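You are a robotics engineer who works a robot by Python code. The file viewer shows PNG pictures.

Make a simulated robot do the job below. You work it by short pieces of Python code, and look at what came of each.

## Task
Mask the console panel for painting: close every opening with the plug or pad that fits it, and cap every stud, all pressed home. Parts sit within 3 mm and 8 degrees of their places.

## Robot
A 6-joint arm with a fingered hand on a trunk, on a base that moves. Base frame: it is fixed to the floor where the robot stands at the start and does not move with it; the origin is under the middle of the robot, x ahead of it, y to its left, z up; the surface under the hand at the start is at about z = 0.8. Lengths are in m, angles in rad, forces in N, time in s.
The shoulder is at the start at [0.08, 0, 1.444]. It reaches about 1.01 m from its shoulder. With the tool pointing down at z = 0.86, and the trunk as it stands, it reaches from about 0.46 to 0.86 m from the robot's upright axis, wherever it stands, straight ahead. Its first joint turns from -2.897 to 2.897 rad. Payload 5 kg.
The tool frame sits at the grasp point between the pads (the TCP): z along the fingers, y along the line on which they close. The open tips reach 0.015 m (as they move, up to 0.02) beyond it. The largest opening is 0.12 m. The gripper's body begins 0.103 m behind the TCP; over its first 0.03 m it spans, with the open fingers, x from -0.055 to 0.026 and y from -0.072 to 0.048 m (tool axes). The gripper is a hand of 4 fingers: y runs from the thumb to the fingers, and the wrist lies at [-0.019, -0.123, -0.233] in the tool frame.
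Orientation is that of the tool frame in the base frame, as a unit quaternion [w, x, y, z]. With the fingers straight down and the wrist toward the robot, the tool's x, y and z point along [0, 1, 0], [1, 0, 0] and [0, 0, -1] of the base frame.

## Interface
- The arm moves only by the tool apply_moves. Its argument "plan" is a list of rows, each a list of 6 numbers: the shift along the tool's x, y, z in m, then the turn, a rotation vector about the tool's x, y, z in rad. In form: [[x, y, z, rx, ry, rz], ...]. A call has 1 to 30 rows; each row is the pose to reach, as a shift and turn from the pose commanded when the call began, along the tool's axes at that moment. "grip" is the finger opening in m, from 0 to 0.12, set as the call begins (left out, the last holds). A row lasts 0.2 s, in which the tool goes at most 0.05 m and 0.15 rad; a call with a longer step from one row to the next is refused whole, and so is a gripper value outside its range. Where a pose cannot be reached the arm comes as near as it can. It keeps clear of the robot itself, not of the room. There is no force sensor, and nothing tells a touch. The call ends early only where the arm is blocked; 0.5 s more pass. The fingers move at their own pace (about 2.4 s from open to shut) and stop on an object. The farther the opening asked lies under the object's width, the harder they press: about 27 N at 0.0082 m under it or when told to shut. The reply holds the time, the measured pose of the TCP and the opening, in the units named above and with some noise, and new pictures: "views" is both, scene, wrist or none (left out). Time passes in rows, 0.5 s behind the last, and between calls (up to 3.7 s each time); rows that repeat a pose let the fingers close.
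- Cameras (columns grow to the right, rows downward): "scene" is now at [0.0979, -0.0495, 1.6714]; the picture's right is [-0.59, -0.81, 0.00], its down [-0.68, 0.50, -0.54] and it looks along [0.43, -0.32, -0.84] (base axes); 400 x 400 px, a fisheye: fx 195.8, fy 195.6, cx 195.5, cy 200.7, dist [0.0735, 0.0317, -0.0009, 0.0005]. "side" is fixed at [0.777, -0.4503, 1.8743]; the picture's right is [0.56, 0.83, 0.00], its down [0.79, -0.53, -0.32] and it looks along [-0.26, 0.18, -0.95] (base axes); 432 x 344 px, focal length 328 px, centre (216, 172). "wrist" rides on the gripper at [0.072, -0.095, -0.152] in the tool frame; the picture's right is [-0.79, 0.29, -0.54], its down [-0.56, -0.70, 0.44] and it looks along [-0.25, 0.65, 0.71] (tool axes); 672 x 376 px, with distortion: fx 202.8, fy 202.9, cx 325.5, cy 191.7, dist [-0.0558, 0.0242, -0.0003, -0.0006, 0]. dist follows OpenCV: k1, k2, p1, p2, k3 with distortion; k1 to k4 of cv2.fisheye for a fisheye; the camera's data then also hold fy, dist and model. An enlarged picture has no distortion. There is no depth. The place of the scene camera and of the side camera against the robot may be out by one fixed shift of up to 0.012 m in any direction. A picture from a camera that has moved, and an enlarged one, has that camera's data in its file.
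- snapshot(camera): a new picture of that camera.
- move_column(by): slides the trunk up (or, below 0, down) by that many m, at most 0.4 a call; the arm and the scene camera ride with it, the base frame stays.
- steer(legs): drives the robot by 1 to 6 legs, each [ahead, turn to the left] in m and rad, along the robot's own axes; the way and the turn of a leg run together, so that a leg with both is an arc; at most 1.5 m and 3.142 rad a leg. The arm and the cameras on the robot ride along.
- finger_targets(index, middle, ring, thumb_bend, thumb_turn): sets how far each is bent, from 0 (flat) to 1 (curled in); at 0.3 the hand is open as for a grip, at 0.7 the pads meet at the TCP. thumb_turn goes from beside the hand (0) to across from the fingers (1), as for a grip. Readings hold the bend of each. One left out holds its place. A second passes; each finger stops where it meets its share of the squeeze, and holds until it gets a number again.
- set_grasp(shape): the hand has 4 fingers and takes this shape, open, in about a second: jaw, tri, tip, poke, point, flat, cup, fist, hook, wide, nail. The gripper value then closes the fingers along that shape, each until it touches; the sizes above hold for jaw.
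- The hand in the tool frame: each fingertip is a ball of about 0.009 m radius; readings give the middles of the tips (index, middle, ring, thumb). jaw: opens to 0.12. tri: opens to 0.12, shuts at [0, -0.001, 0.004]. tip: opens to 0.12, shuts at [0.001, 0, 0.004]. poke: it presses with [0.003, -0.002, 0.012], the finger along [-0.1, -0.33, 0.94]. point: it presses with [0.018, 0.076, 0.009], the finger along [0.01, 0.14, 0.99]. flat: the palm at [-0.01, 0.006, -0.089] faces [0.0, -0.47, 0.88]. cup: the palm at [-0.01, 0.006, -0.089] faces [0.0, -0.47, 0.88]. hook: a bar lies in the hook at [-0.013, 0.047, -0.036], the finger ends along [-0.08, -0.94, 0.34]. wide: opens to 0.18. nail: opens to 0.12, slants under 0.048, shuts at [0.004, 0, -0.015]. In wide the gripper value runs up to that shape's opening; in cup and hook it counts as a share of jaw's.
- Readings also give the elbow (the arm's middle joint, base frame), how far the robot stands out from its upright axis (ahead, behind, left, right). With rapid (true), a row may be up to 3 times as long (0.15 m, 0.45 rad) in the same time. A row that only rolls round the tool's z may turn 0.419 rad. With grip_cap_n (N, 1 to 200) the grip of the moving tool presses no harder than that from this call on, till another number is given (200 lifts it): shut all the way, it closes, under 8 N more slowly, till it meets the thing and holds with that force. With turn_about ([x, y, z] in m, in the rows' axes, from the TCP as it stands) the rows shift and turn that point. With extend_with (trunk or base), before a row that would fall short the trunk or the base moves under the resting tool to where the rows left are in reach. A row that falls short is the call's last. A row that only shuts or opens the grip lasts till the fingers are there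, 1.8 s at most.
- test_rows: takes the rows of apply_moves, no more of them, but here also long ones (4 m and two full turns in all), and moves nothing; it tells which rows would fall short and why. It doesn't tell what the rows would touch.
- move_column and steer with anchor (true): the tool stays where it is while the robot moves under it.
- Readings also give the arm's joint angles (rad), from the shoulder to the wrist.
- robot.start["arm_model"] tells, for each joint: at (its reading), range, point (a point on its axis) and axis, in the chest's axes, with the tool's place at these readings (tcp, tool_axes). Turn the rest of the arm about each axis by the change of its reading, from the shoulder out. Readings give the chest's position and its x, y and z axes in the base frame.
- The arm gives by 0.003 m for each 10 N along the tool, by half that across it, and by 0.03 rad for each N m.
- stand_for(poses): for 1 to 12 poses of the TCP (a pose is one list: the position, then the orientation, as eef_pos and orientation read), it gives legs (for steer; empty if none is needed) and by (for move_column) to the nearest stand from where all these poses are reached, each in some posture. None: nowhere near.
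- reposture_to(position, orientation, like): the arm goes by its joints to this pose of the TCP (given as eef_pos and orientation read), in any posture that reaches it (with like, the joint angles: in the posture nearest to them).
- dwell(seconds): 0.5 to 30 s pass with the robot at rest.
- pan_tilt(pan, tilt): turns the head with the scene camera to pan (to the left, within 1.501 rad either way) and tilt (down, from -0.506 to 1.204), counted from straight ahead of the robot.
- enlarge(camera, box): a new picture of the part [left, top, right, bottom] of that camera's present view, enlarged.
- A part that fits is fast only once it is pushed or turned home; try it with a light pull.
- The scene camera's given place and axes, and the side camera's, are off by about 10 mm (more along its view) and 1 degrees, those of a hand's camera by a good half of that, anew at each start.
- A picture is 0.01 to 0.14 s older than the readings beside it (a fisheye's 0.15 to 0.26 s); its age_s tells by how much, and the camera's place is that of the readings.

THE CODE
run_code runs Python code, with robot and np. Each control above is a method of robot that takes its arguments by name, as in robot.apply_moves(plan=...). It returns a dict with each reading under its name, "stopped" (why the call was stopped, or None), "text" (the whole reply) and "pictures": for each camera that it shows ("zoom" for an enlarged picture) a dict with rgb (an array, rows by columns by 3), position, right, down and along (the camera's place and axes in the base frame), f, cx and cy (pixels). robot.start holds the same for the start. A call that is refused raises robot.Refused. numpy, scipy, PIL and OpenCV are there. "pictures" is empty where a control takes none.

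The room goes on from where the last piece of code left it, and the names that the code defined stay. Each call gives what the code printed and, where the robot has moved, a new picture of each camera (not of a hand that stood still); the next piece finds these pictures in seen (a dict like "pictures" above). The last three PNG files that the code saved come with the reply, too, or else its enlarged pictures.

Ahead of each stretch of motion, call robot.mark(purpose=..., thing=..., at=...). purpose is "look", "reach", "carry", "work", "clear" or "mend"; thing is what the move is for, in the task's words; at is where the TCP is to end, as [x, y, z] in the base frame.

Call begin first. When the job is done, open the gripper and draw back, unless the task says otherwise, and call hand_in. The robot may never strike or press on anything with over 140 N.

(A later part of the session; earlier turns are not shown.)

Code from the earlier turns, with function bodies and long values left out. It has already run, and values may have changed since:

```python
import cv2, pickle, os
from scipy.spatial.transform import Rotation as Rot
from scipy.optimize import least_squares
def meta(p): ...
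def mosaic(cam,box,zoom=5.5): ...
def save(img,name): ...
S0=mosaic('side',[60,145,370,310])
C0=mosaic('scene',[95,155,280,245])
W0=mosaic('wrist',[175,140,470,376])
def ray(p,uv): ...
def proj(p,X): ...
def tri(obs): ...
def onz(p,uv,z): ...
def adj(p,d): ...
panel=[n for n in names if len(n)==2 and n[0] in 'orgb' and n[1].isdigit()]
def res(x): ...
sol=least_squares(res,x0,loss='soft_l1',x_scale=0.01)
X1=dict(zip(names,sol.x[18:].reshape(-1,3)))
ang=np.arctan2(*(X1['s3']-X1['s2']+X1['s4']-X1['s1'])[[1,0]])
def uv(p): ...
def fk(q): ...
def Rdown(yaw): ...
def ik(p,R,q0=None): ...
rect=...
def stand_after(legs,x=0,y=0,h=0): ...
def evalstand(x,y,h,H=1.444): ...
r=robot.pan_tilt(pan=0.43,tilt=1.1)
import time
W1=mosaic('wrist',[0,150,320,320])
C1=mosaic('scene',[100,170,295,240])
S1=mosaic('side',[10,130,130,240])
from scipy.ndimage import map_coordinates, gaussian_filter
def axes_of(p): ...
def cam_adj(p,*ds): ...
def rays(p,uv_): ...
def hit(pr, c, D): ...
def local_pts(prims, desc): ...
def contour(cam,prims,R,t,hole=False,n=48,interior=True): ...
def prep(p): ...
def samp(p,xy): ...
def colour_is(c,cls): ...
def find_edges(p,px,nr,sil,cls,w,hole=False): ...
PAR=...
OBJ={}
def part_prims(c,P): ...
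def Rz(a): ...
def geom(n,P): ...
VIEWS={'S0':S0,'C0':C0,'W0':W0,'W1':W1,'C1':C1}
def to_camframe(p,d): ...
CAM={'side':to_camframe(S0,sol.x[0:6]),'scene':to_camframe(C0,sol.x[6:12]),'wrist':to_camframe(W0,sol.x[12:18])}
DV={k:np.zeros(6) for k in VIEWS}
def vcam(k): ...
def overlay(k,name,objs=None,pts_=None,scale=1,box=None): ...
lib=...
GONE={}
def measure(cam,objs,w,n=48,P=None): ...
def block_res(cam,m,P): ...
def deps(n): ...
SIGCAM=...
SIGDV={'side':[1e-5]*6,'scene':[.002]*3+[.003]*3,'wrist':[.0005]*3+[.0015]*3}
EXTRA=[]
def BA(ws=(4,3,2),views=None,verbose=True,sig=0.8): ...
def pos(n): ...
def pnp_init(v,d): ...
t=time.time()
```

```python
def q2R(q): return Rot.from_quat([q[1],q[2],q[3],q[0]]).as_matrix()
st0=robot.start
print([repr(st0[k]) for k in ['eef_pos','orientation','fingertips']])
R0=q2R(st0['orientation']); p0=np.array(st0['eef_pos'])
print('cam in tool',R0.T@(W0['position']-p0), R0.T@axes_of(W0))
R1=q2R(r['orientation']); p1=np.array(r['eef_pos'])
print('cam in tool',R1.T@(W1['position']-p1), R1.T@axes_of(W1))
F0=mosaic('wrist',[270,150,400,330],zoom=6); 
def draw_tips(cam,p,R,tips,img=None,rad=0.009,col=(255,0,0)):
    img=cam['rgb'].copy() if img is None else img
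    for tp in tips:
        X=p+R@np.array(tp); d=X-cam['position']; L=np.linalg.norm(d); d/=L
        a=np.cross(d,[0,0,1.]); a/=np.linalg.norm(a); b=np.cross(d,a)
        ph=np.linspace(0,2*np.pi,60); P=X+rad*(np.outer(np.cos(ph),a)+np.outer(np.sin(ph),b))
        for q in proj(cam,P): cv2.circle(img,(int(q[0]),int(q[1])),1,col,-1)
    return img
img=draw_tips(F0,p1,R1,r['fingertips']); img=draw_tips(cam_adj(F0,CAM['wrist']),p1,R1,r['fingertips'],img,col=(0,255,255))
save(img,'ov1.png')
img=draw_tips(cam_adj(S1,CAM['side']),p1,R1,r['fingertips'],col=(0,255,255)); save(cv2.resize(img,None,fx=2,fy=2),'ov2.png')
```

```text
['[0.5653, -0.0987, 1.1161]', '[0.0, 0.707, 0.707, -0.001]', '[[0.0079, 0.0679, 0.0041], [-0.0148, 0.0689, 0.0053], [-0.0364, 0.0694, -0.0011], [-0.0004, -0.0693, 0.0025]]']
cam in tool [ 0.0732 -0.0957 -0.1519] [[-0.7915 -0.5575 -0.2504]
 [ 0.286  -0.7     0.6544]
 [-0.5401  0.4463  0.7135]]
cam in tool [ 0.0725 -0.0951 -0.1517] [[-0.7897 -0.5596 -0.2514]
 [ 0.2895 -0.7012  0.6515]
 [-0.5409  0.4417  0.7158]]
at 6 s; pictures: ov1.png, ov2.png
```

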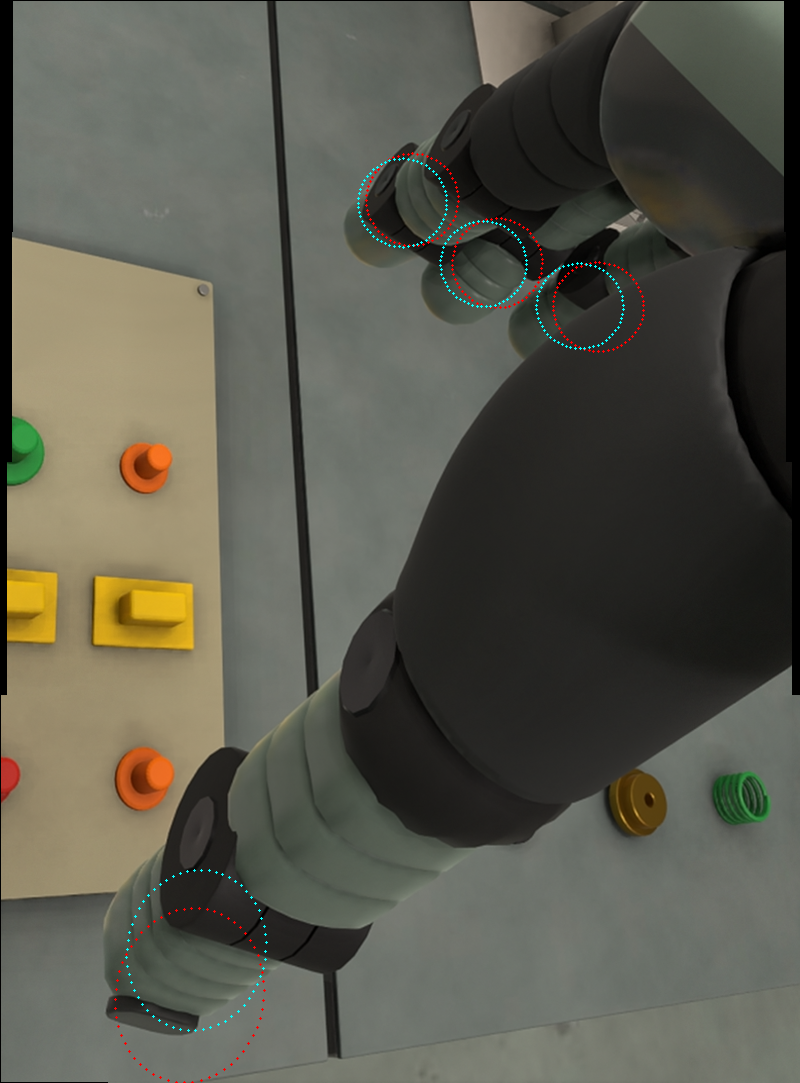

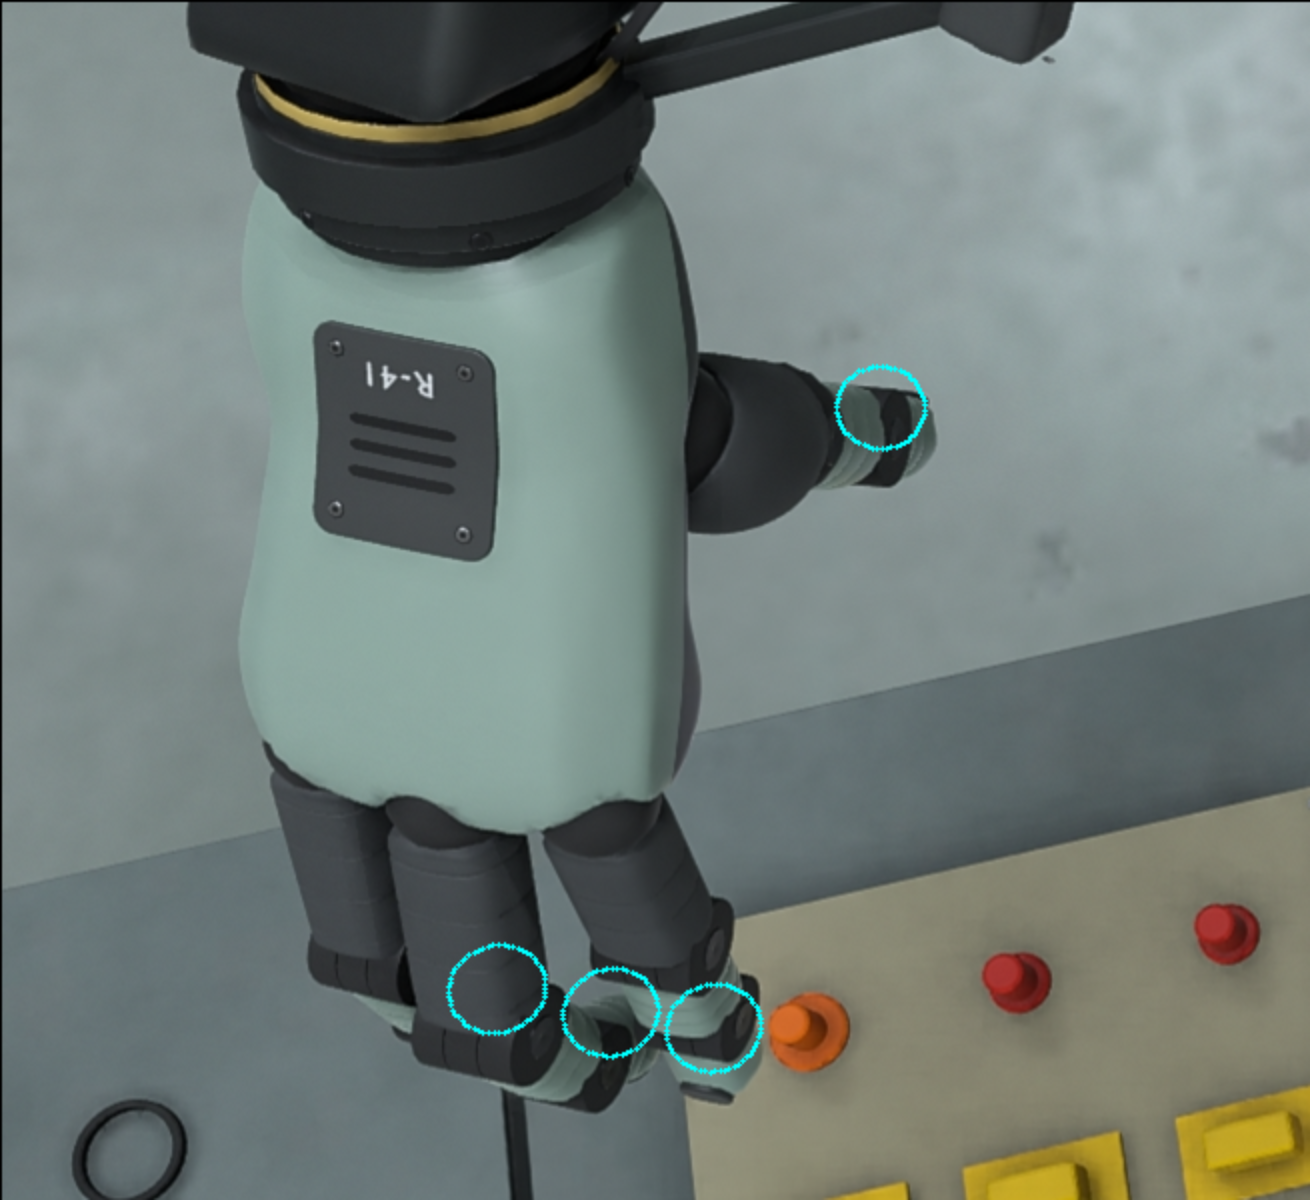

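```python
lib=r'''
from scipy.spatial.transform import Slerp
from scipy.interpolate import BSpline
LOG=globals().get('LOG',[])
def rows_from(poses):
    p0,R0=CMD
    return [list(map(float,np.concatenate([R0.T@(p-p0),Rot.from_matrix(R0.T@R).as_rotvec()]))) for p,R in poses]
def go(poses,**kw):
    global CMD,LAST
    rows=rows_from(poses)
    r=robot.apply_moves(plan=rows,**kw); LAST=r
    CMD=(np.array(poses[-1][0],float),np.array(poses[-1][1],float))
    e=np.array(r['eef_pos'])-CMD[0]; er=Rot.from_matrix(CMD[1].T@q2R(r['orientation'])).as_rotvec()
    LOG.append((CMD,r))
    print('t %.1f rows %d err(tool) mm'%(r['clock'],len(rows)),np.round(CMD[1].T@e*1000,1),'mrad',np.round(er*1000,1),'w',r['gripper_width'],'STOPPED '+str(r['stopped']) if r['stopped'] else '')
    return r
def path(ctrl,R1=None,vmax=0.04,wmax=0.12,rot=(0.0,1.0),start=None,acc=0.014,endstep=0.004):
    # B-spline through control polygon (clamped), sampled with ramped speed
    p0,R0=start or CMD; R1=R0 if R1 is None else R1
    C=np.array([p0]+list(ctrl),float); k=min(2,len(C)-1)
    kn=np.concatenate([[0]*k,np.linspace(0,1,len(C)-k+1),[1]*k]); sp=BSpline(kn,C,k)
    P=sp(np.linspace(0,1,600)); s=np.concatenate([[0],np.cumsum(np.linalg.norm(np.diff(P,axis=0),axis=1))]); L=s[-1]
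    rv=Rot.from_matrix(R0.T@R1).as_rotvec(); th=np.linalg.norm(rv)
    for n in range(1,31):
        i=np.arange(n); v=np.minimum(np.minimum(vmax,acc*(i+0.6)),endstep+acc*0.8*(n-1-i))
        if v.sum()<L and n<30: continue
        ss=np.cumsum(v)/v.sum()*L; f=np.clip((ss/max(L,1e-9)-rot[0])/(rot[1]-rot[0]),0,1) if L>1e-6 else (i+1)/n
        if np.max(np.diff(np.concatenate([[0],f])))*th<=wmax or n==30: break
    pts_=np.stack([np.interp(ss,s,P[:,j]) for j in range(3)],1); pts_[-1]=C[-1]
    return [(p,R0@Rot.from_rotvec(rv*a).as_matrix()) for p,a in zip(pts_,f)]
Z=np.array([0,0,1.])
'''
open('lib3.py','w').write(lib); exec(lib)
# nominal camera-in-tool, mean of the readings so far
CT=(R0.T@(W0['position']-p0)+R1.T@(W1['position']-p1))/2
RCT=Rot.from_matrix([R0.T@axes_of(W0),R1.T@axes_of(W1)]).mean().as_matrix()
def tool_of(p):
    R=axes_of(p)@RCT.T; return np.array(p['position'])-R@CT,R
print(tool_of(W1),p1,R1)
CMD=(np.array([0.4456,-0.6007,1.1162]),Rdown(np.arctan2(R1[1,1],R1[0,1])))
print(np.degrees(np.arctan2(R1[1,1],R1[0,1])))
TA=ang-np.radians(0.24); RT=Rdown(TA)
tgt=pos('bB')+RT@np.array([0.003,0,0])+Z*0.052
ps=path([tgt+Z*0.10,tgt],RT,rot=(0,0.8))
print(len(ps),robot.test_rows(plan=rows_from(ps))['text'])
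robot.mark(purpose='reach',thing='blue plug',at=list(map(float,tgt)))
r=robot.set_grasp(shape='tri'); print(r['text'])
r=go(ps,grip=0.045); print(r['text'])
```

```text
(array([ 0.4454, -0.6013,  1.1168]), array([[ 0.7183,  0.6958, -0.0018],
       [ 0.6958, -0.7183, -0.0011],
       [-0.0021, -0.0004, -1.    ]])) [ 0.4457 -0.6009  1.117 ] [[ 0.7187  0.6953  0.0008]
 [ 0.6953 -0.7187 -0.0019]
 [-0.0008  0.0019 -1.    ]]
-45.95026829347702
12 every row is in reach
fingertips at the last pose, as now bent (base frame): [[0.689, -0.67, 0.849], [0.682, -0.691, 0.848], [0.675, -0.712, 0.853], [0.559, -0.628, 0.851]]
clock: 7.3
eef_pos: [0.4457, -0.6009, 1.1171]
orientation: [0.001, 0.927, 0.375, 0.0]
gripper_width: 0.1182
shape: tri
bend: [0.31, 0.3, 0.94, 0.3, 0.97]
fingertips: [[0.0113, 0.0685, 0.0038], [-0.0104, 0.0696, 0.0047], [-0.0334, -0.0085, -0.0624], [0.0003, -0.0702, 0.0021]]
joint angles: [0.314, 0.351, 0.0, 2.265, 0.204, -1.986, -0.171]
elbow: [0.2608, -0.3422, 1.0748]
trunk travel left (down, up): [-0.723, 0.117]
robot x, y, heading: [0.1263, -0.1283, -0.796]
stands out: [0.656, 0.296, 0.338, 0.338]
chest position: [0.123, -0.128, 1.444]
chest axes: [[0.696, -0.7181, 0.0], [0.7181, 0.696, 0.0], [0.0, 0.0, 1.0]]
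head pan, tilt: [0.428, 1.101]
t 10.2 rows 12 err(tool) mm [-1.4  0.1 -0.2] mrad [-1.7 -1.1  0.1] w 0.0446 
clock: 10.2
eef_pos: [0.6224, -0.6541, 0.853]
orientation: [0.001, 0.825, 0.565, 0.0]
gripper_width: 0.0446
shape: tri
bend: [0.55, 0.55, 0.95, 0.55, 1.0]
fingertips: [[0.0108, 0.0319, 0.0053], [-0.0107, 0.0321, 0.0044], [-0.0311, -0.0077, -0.0654], [-0.0004, -0.032, 0.0042]]
joint angles: [0.14, 0.429, 0.0, 1.243, 0.367, -1.134, -0.635]
elbow: [0.2989, -0.3504, 1.0916]
joints allow a turn about the tool's z of: [2.094, -0.873]
trunk travel left (down, up): [-0.723, 0.117]
robot x, y, heading: [0.1263, -0.1283, -0.796]
stands out: [0.803, 0.296, 0.338, 0.338]
chest position: [0.123, -0.128, 1.444]
chest axes: [[0.696, -0.7181, 0.0], [0.7181, 0.696, 0.0], [0.0, 0.0, 1.0]]
head pan, tilt: [0.428, 1.101]
at 10 s; pictures: scene, wrist, side
```

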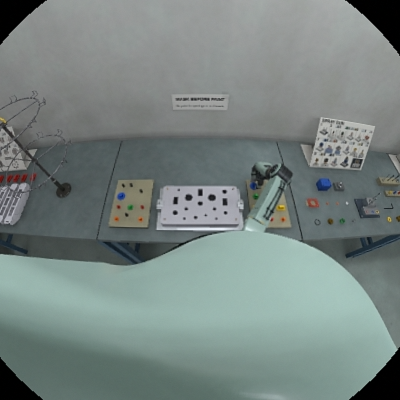

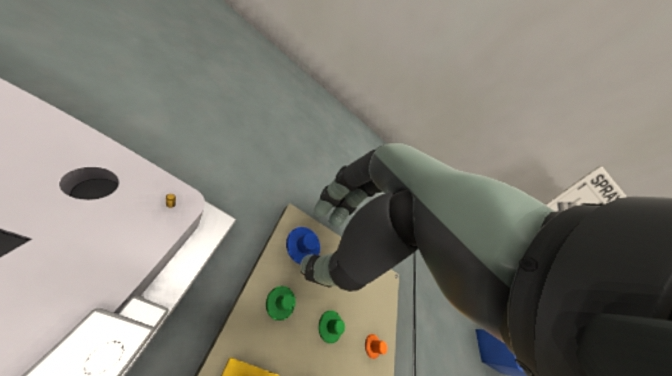

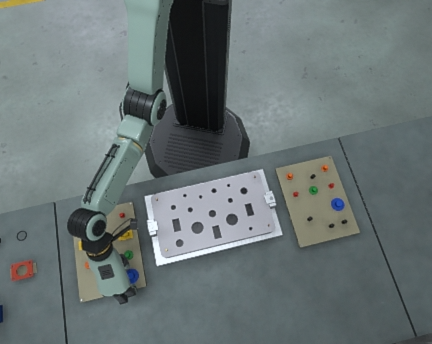

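```python
W2=mosaic('wrist',[40,150,400,376]); VIEWS['W2']=W2; DV['W2']=np.zeros(6); print(tool_of(W2),CMD)
overlay('W2','ov1.png')
S2=mosaic('side',[80,230,160,315]); C2=mosaic('scene',[235,155,300,215],zoom=6)
p2,R2=tool_of(W2)
img=draw_tips(cam_adj(S2,CAM['side']),p2,R2,r['fingertips'],col=(0,255,255)); save(cv2.resize(img,None,fx=2,fy=2),'ov2.png')
img=draw_tips(cam_adj(C2,CAM['scene'],DV['C1']),p2,R2,r['fingertips'],col=(0,255,255)); save(cv2.resize(img,None,fx=2,fy=2),'ov3.png')
```

```text
(array([ 0.6232, -0.6542,  0.853 ]), array([[ 0.3618,  0.9322, -0.002 ],
       [ 0.9322, -0.3618, -0.0017],
       [-0.0024, -0.0013, -1.    ]])) (array([ 0.6228, -0.6528,  0.8528]), array([[ 0.3614,  0.9324,  0.    ],
       [ 0.9324, -0.3614,  0.    ],
       [ 0.    ,  0.    , -1.    ]]))
at 10 s; pictures: ov1.png, ov2.png, ov3.png
```

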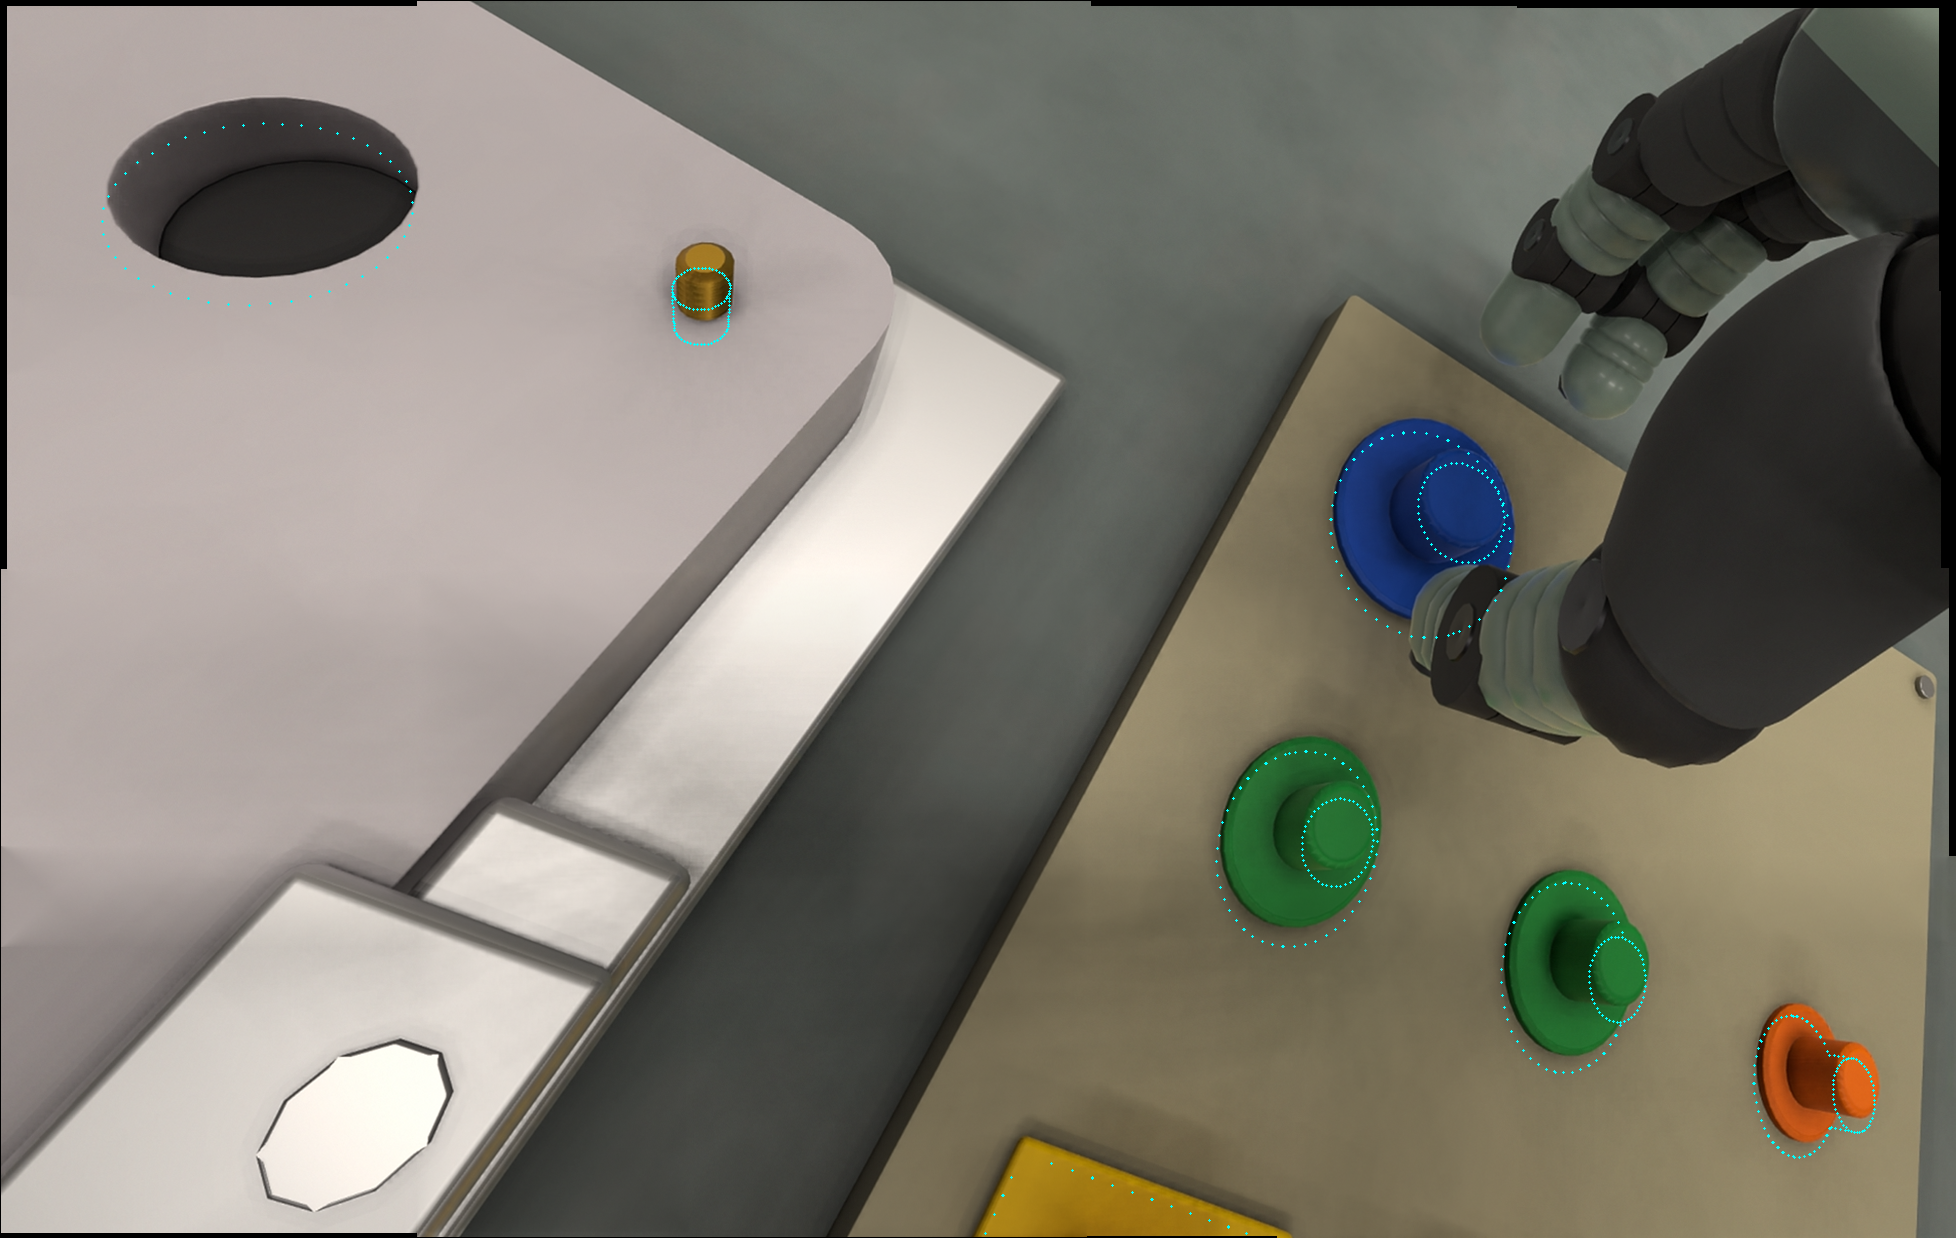

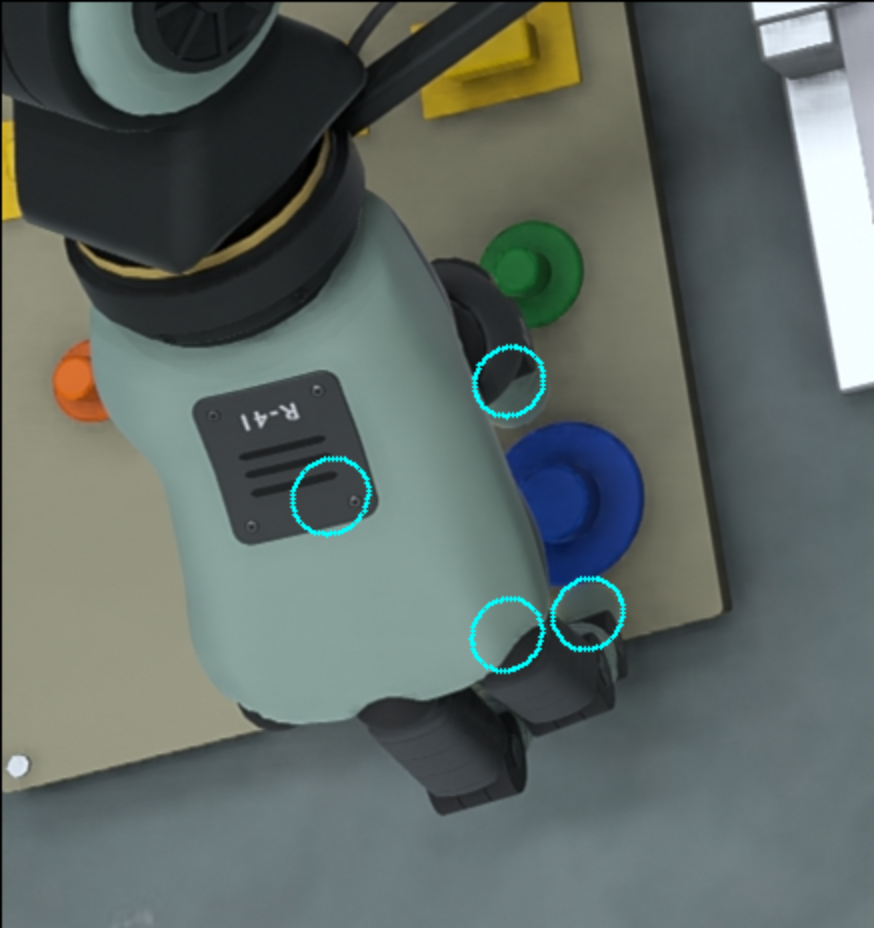

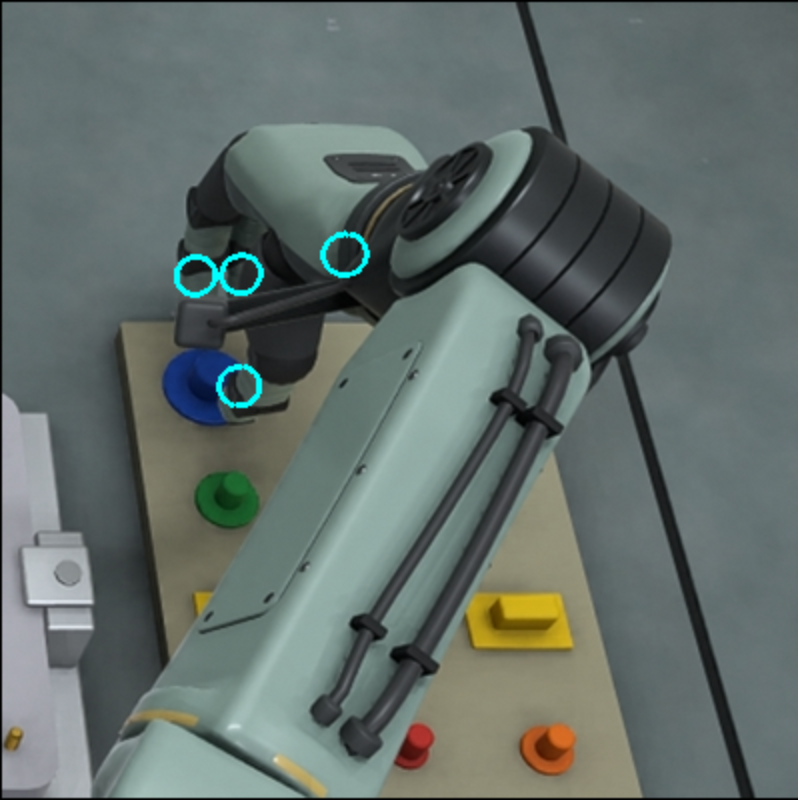

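```python
pnp_init('W2',dict(g3=(263,187),bB=(1423,518),gB1=(1301,832),gB2=(1572,963),oB1=(1801,1073)))
PAR['tf']=0.0015
BA(ws=(8,5,3,2))
def crop_tips(p,tips,name,box,camd=None,scale=2):
    pp,RR=tool_of(p)
    img=draw_tips(p,pp,RR,tips); img=draw_tips(cam_adj(p,CAM['wrist'] if camd is None else camd),pp,RR,tips,img,col=(0,255,255))
    img=img[box[1]:box[3],box[0]:box[2]]; img=(255*(img/255.)**0.7).astype(np.uint8)
    save(cv2.resize(img,None,fx=scale,fy=scale,interpolation=cv2.INTER_CUBIC),name)
tips2=r['fingertips']
crop_tips(W2,tips2,'ov1.png',[1300,200,1800,760])
overlay('W2','ov2.png',box=[1150,380,1950,1200])
```

```text
{'S0': (26, 0.23), 'C0': (38, 0.16), 'W0': (27, 0.15), 'W1': (21, 0.18), 'C1': (38, 0.16), 'W2': (7, 0.35)}
{'zp': np.float64(841.48), 'zt': np.float64(804.01), 'tf': np.float64(0.46), 'hr': np.float64(6.01), 'ho': np.float64(8.47), 'hg': np.float64(11.99), 'hb': np.float64(18.92), 'ha': np.float64(20.03), 'hw': np.float64(11.03), 'fr': np.float64(9.14), 'fo': np.float64(11.72), 'fg': np.float64(15.2), 'fb': np.float64(22.23), 'fa': np.float64(22.76), 'fw': np.float64(13.79), 'kr': np.float64(5.94), 'ko': np.float64(5.92), 'kg': np.float64(6.5), 'kb': np.float64(10.37), 'ka': np.float64(11.65), 'kw': np.float64(5.43), 'kh': np.float64(16.37), 'sr': np.float64(2.93), 'sh': np.float64(12.32), 'cr': np.float64(6.37), 'ch': np.float64(18.34)}
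sd mm zp,x,y [4.306  1.4043 1.6352]
side [ 5.7598  6.1886 15.4319  0.0384  2.4638  6.146 ] [2.1293 2.5034 4.1343 1.4184 1.1615 1.8358]
scene [ -5.5328   3.7568  11.5978  25.9678  -7.6829 -12.1509] [1.8636 2.7458 3.9895 2.2814 2.3668 2.669 ]
wrist [ -4.519   -1.0323 -13.6162   1.0968  12.014   -7.8998] [2.521  2.1816 3.2823 1.4563 1.3721 1.6851]
S0 [0. 0. 0. 0. 0. 0.]
C0 [-0.2213  1.0206 -0.1508  0.5903 -0.3649 -1.2548]
W0 [ 0.3968 -0.1289 -0.2532 -0.5543  1.0484 -1.2056]
W1 [ 0.112  -0.3247  0.1121  0.1892  0.2616  0.7788]
C1 [ 0.0676 -0.9135  0.3304  0.4484  0.0576  0.7688]
W2 [-0.5782  0.4368  0.0457  0.4036 -0.8877  0.1491]
at 10 s; pictures: ov1.png, ov2.png
```

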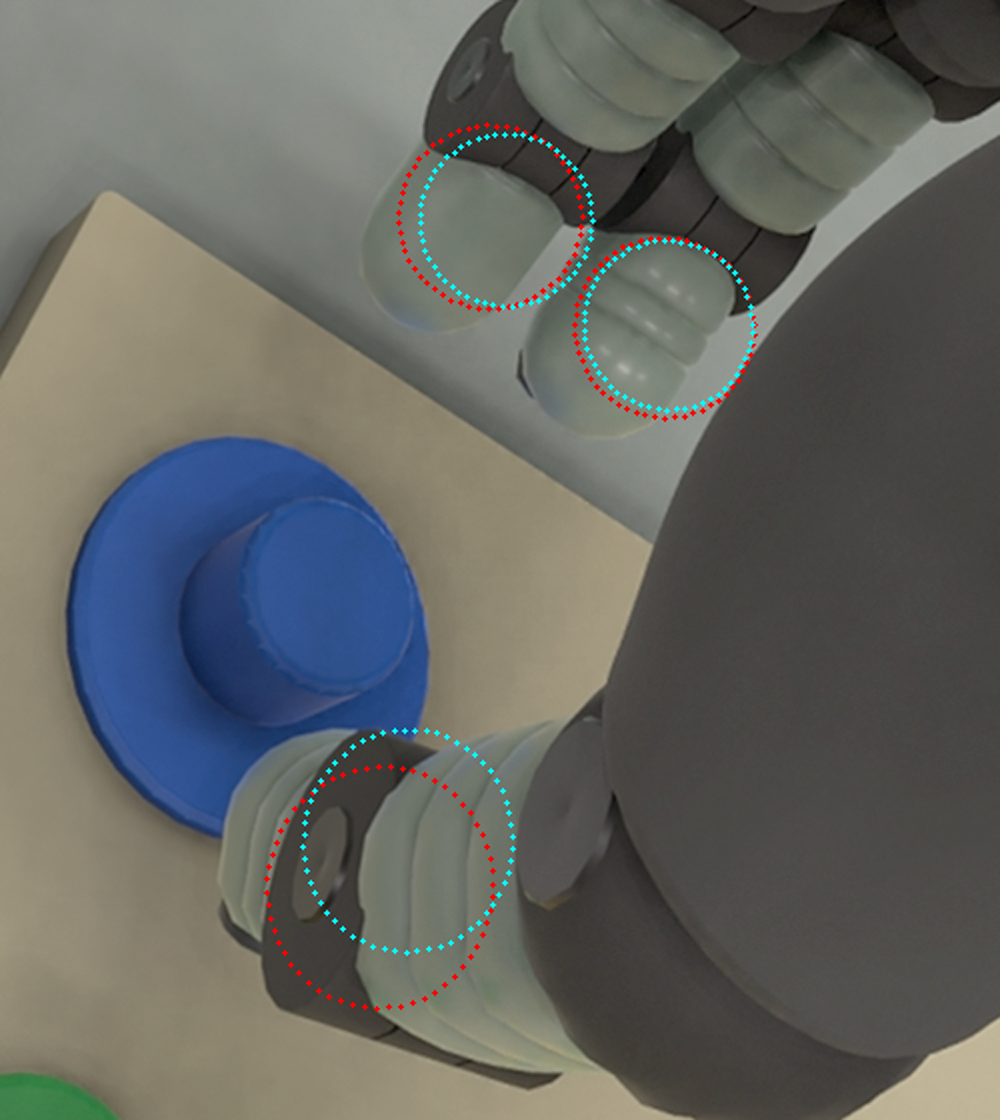

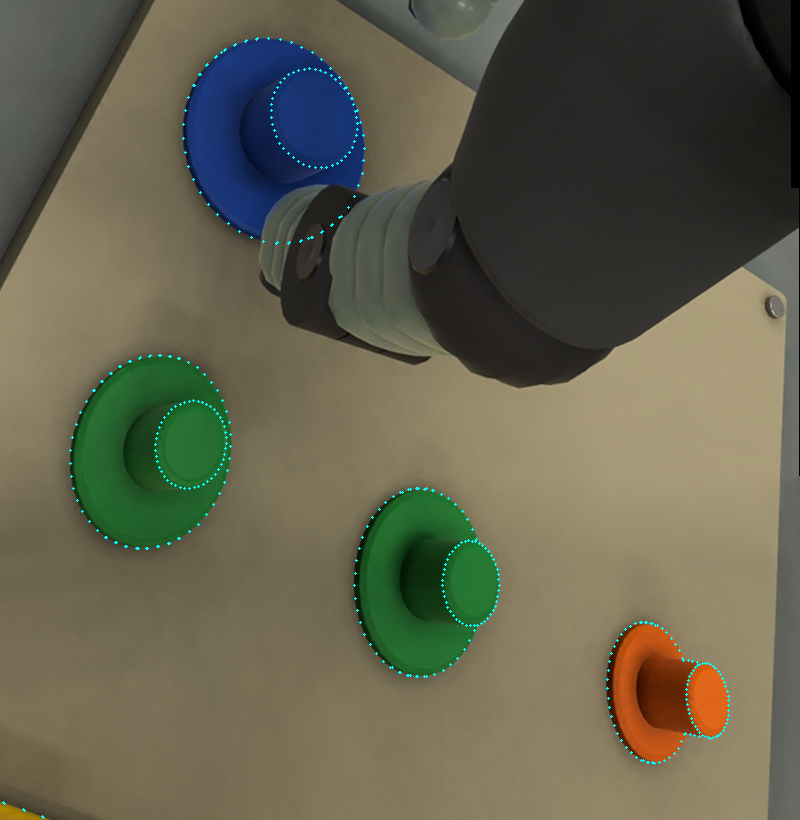

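```python
def fit_circle_edge(p,c,rad,a0,a1,w=5):
    c=np.array(c,float)
    for it in range(3):
        ph=np.radians(np.linspace(a0,a1,30)); nr=np.stack([np.cos(ph),np.sin(ph)],1); px=c+rad*nr
        s=np.arange(-w,w+.01,.5); P=samp(p,px[:,None]+s[None,:,None]*nr[:,None]); G=np.linalg.norm(P[:,2:]-P[:,:-2],axis=2)
        e=px+s[1:-1][G.argmax(1)][:,None]*nr
        x=least_squares(lambda x:np.append(np.linalg.norm(e-x[:2],axis=1)-x[2],(x[2]-rad)*0.3),[*c,rad],loss='soft_l1',f_scale=0.5).x
        c=x[:2]; w=3
    return x,e
TO=[]
img=W2['rgb'].copy()
for i,c,rad,a0,a1 in [(0,(1518.5,327.5),38,40,200),(1,(1600.5,380),38.5,40,170),(3,(1465,625),55,165,250)]:
    x,e=fit_circle_edge(W2,c,rad,a0,a1); print(i,x); TO.append((W2,tips2[i],x,i))
    for q in e: cv2.circle(img,(int(q[0]),int(q[1])),1,(255,0,0),-1)
save(cv2.resize(img[250:720,1380:1700],None,fx=2,fy=2),'ov1.png')
img=F0['rgb'].copy()
for i,c,rad,a0,a1 in [(0,(382,230),37,60,200),(1,(459,287),37,50,200),(2,(545,327),36,130,200),(3,(178,938),74,150,215)]:
    x,e=fit_circle_edge(F0,c,rad,a0,a1); print(i,x); TO.append((F0,st0['fingertips'][i],x,i))
    for q in e: cv2.circle(img,(int(q[0]),int(q[1])),1,(255,0,0),-1)
save(img,'ov2.png')
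def tip_off(d):
    out=[]
    for p,tp,x,i in TO:
        pp,RR=tool_of(p); cam=cam_adj(p,d); X=pp+RR@np.array(tp); dep=(X-cam['position'])@cam['along']
        out.append(np.append((proj(cam,X)-x[:2])/p['f']*dep,x[2]/p['f']*dep))
    return np.array(out)
print(tip_off(CAM['wrist'])*1000)
f=lambda t: tip_off(np.concatenate([t,CAM['wrist'][3:]]))[:,:2].ravel()*1000
s_=least_squares(f,CAM['wrist'][:3],x_scale=1e-3); print(s_.x*1000, RCT@s_.x*1000, RCT@CAM['wrist'][:3]*1000, s_.fun)
```

```text
0 [1520.1734  326.4174   39.1471]
1 [1601.1748  374.022    41.217 ]
3 [1468.2484  621.8579   57.2753]
0 [384.463  227.4881  39.4436]
1 [460.5966 285.1805  39.3823]
2 [545.4161 328.992   36.9251]
3 [190.9456 947.5116  74.0251]
[[ 6.9066 -3.421   8.205 ]
 [ 7.0372 -2.463   8.8341]
 [ 6.209  -0.3877  9.8739]
 [ 6.7173 -3.357   8.2007]
 [ 7.5483 -2.9295  8.4322]
 [ 9.7405 -3.3695  7.9497]
 [ 3.9385 -1.0596  9.8623]]
[  2.0945  -4.7364 -20.5621] [  6.1485  -9.5043 -17.9299] [ 7.5656 -9.4676 -7.7469] [ 0.317  -0.3717 -0.0711  0.2814 -0.0481  0.7697 -0.2556  0.4157  0.1376  0.5115  1.8421 -0.1804 -1.9219 -1.4263]
at 10 s; pictures: ov1.png, ov2.png
```

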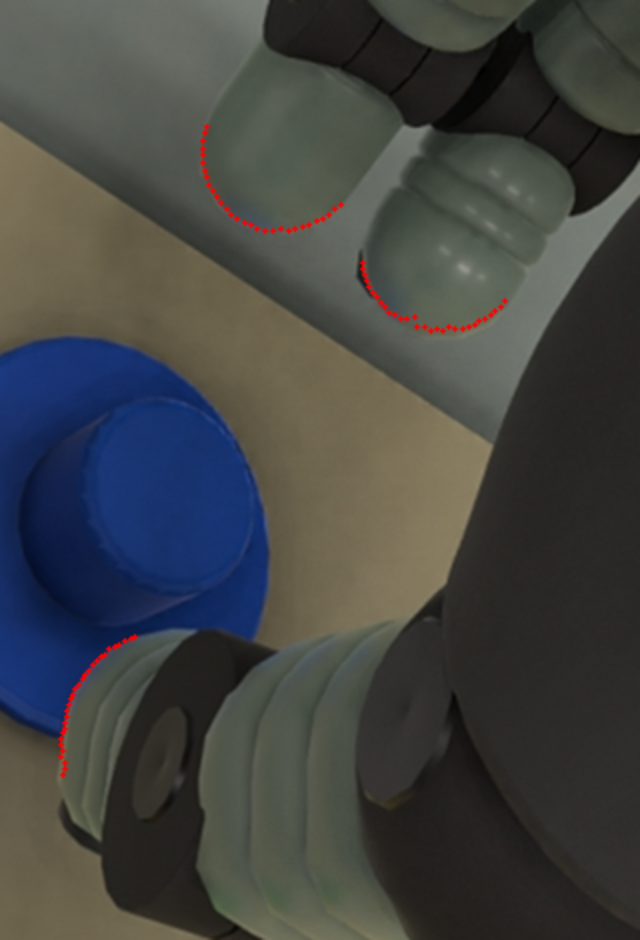

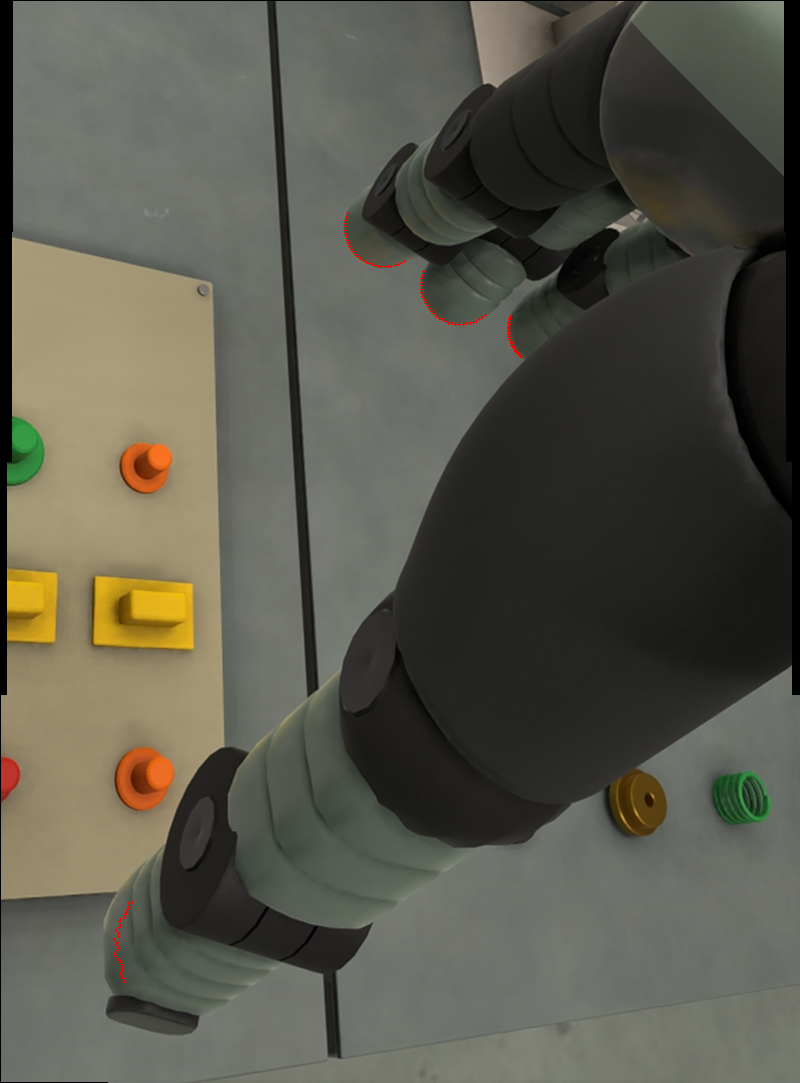

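```python
TO=TO[:5]
EXTRA[:]=[('wrist',lambda d: tip_off(d)[:,:2].ravel()/0.0008)]
BA(ws=(3,3,2))
print(tip_off(CAM['wrist'])*1000, RCT@CAM['wrist'][:3]*1000)
for n in ['bB','b1','b2','g2','s1','s2','s3','s4','y1','k4']: print(n,pos(n),uv(pos(n)),np.degrees(PAR.get(n+'.a',0)))
d=pos('s3')-pos('s2')+pos('s4')-pos('s1'); print(np.degrees(np.arctan2(d[1],d[0])),np.degrees(TA))
def in_tool(v,X):
    pp,RR=tool_of(VIEWS[v]); c0=cam_adj(VIEWS[v],CAM['wrist']); c1=vcam(v)
    Xn=c0['position']+axes_of(c0)@axes_of(c1).T@(X-c1['position'])
    return RR.T@(Xn-pp)
print(in_tool('W2',pos('bB'))*1000, CMD[1].T@(pos('bB')-CMD[0])*1000)
```

```text
{'S0': (26, 0.23), 'C0': (38, 0.16), 'W0': (27, 0.17), 'W1': (21, 0.2), 'C1': (38, 0.16), 'W2': (7, 0.44)}
{'zp': np.float64(851.53), 'zt': np.float64(814.21), 'tf': np.float64(0.02), 'hr': np.float64(6.01), 'ho': np.float64(8.47), 'hg': np.float64(11.98), 'hb': np.float64(18.91), 'ha': np.float64(20.02), 'hw': np.float64(11.03), 'fr': np.float64(9.14), 'fo': np.float64(11.76), 'fg': np.float64(15.26), 'fb': np.float64(22.31), 'fa': np.float64(22.77), 'fw': np.float64(13.8), 'kr': np.float64(5.94), 'ko': np.float64(5.92), 'kg': np.float64(6.5), 'kb': np.float64(10.37), 'ka': np.float64(11.43), 'kw': np.float64(5.37), 'kh': np.float64(16.22), 'sr': np.float64(2.93), 'sh': np.float64(12.33), 'cr': np.float64(6.37), 'ch': np.float64(18.23)}
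sd mm zp,x,y [1.4973 0.8942 0.9024]
side [ 4.0161  3.0927  6.3276 -0.2087  2.9771  7.5835] [1.212  2.0235 1.1153 1.4049 1.0485 1.2917]
scene [ -4.7235  -1.1462   3.4468  26.0743  -7.0972 -10.7813] [1.6864 1.7086 1.9795 2.2763 2.2734 2.3972]
wrist [  1.887   -4.6728 -20.3452   0.0277  12.6673  -6.8726] [0.4185 0.4696 1.5623 1.2364 1.1627 1.3333]
S0 [ 0.  0.  0. -0.  0.  0.]
C0 [-0.3415  0.5151  0.124   0.6756 -0.3006 -1.2534]
W0 [ 0.3259 -0.1973 -0.2786 -0.3298  1.0855 -1.0892]
W1 [ 0.1073 -0.4896  0.336   0.4379  0.1084  0.9935]
C1 [ 0.211  -0.5469 -0.0683  0.3674  0.0168  0.8222]
W2 [-0.6046  0.5782 -0.1404 -0.0454 -1.1568 -0.0796]
[[ 0.3939 -0.6616  8.4485]
 [ 0.0278 -0.0262  9.0915]
 [ 0.1     0.5679 10.2328]
 [-0.207   0.0662  8.4204]
 [ 0.2054  0.1457  8.6524]] [  6.2226  -9.467  -17.6345]
bB [ 0.6219 -0.6513  0.8142] [ 0.8136 -0.386   0.8142] 0.0
b1 [ 0.618  -0.4056  0.8515] [ 0.7221 -0.1579  0.8515] 0.0
b2 [ 0.6573 -0.3027  0.8515] [ 0.722  -0.0477  0.8515] 0.0
g2 [ 0.6077 -0.3427  0.8515] [ 0.6901 -0.1028  0.8515] 0.0
s1 [ 0.4731 -0.4628  0.8515] [ 0.6073 -0.2631  0.8515] 0.0
s2 [ 0.5872 -0.1635  0.8515] [0.6068 0.0572 0.8515] 0.0
s3 [ 0.7368 -0.2207  0.8515] [0.7671 0.0572 0.8515] 0.0
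s4 [ 0.6228 -0.5198  0.8515] [ 0.7674 -0.2629  0.8515] 0.0
y1 [ 0.5022 -0.6062  0.8142] [ 0.6857 -0.3866  0.8142] 90.12777019705365
k4 [ 0.863  -0.007   0.8142] [0.8085 0.3019 0.8142] 0.0
-20.897770781754442 -21.18329579867034
[ 1.9176 -1.384  38.1143] [ 1.0124 -1.3777 38.5769]
at 10 s; pictures: none, as the robot has not moved
```

```python
TA=ang+np.radians(0.05); RT=Rdown(TA)
sh=in_tool('W2',pos('bB'))-np.array([0,0.00165,0.0168])
tgt=CMD[0]+CMD[1]@sh; print(tgt)
robot.mark(purpose='reach',thing='blue plug',at=list(map(float,tgt)))
r=go(path([tgt+Z*0.012,tgt],RT),grip=0.036); print(r['fingertips'])
r=go([CMD],grip=0.0); print(r['text'])
W3=mosaic('wrist',[255,175,375,300]); save(cv2.resize((255*(W3['rgb']/255.)**0.7).astype(np.uint8),None,fx=1.5,fy=1.5),'ov1.png'); print(tool_of(W3)[0]-CMD[0])
```

```text
[ 0.6207 -0.6499  0.8315]
t 11.2 rows 3 err(tool) mm [-0.8  0.1  0.4] mrad [ 2.8 -0.5 -4.8] w 0.0369 
[[0.0115, 0.0259, 0.0046], [-0.0106, 0.0255, 0.0033], [-0.0333, -0.008, -0.0657], [0.0, -0.0281, 0.0037]]
t 12.9 rows 1 err(tool) mm [ 1.2 -0.1  1.4] mrad [ 4.4  0.6 -4.8] w 0.0204 
clock: 12.9
eef_pos: [0.621, -0.6487, 0.8301]
orientation: [-0.002, 0.822, 0.569, -0.001]
gripper_width: 0.0204
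shape: tri
bend: [0.61, 0.67, 0.99, 0.64, 1.0]
fingertips: [[0.0119, 0.0212, 0.0053], [-0.0127, 0.0178, 0.0021], [-0.0326, -0.0083, -0.0717], [-0.0014, -0.0157, 0.002]]
joint angles: [0.14, 0.421, 0.0, 1.192, 0.382, -1.084, -0.667]
elbow: [0.2984, -0.348, 1.0884]
joints allow a turn about the tool's z of: [2.094, -0.873]
trunk travel left (down, up): [-0.723, 0.117]
robot x, y, heading: [0.1263, -0.1283, -0.796]
stands out: [0.791, 0.296, 0.338, 0.338]
chest position: [0.1227, -0.1278, 1.444]
chest axes: [[0.696, -0.7181, 0.0003], [0.7181, 0.696, 0.0], [-0.0002, 0.0002, 1.0]]
head pan, tilt: [0.428, 1.101]
[-0.001   0.0023  0.0004]
at 13 s; pictures: scene, wrist, side, ov1.png
```

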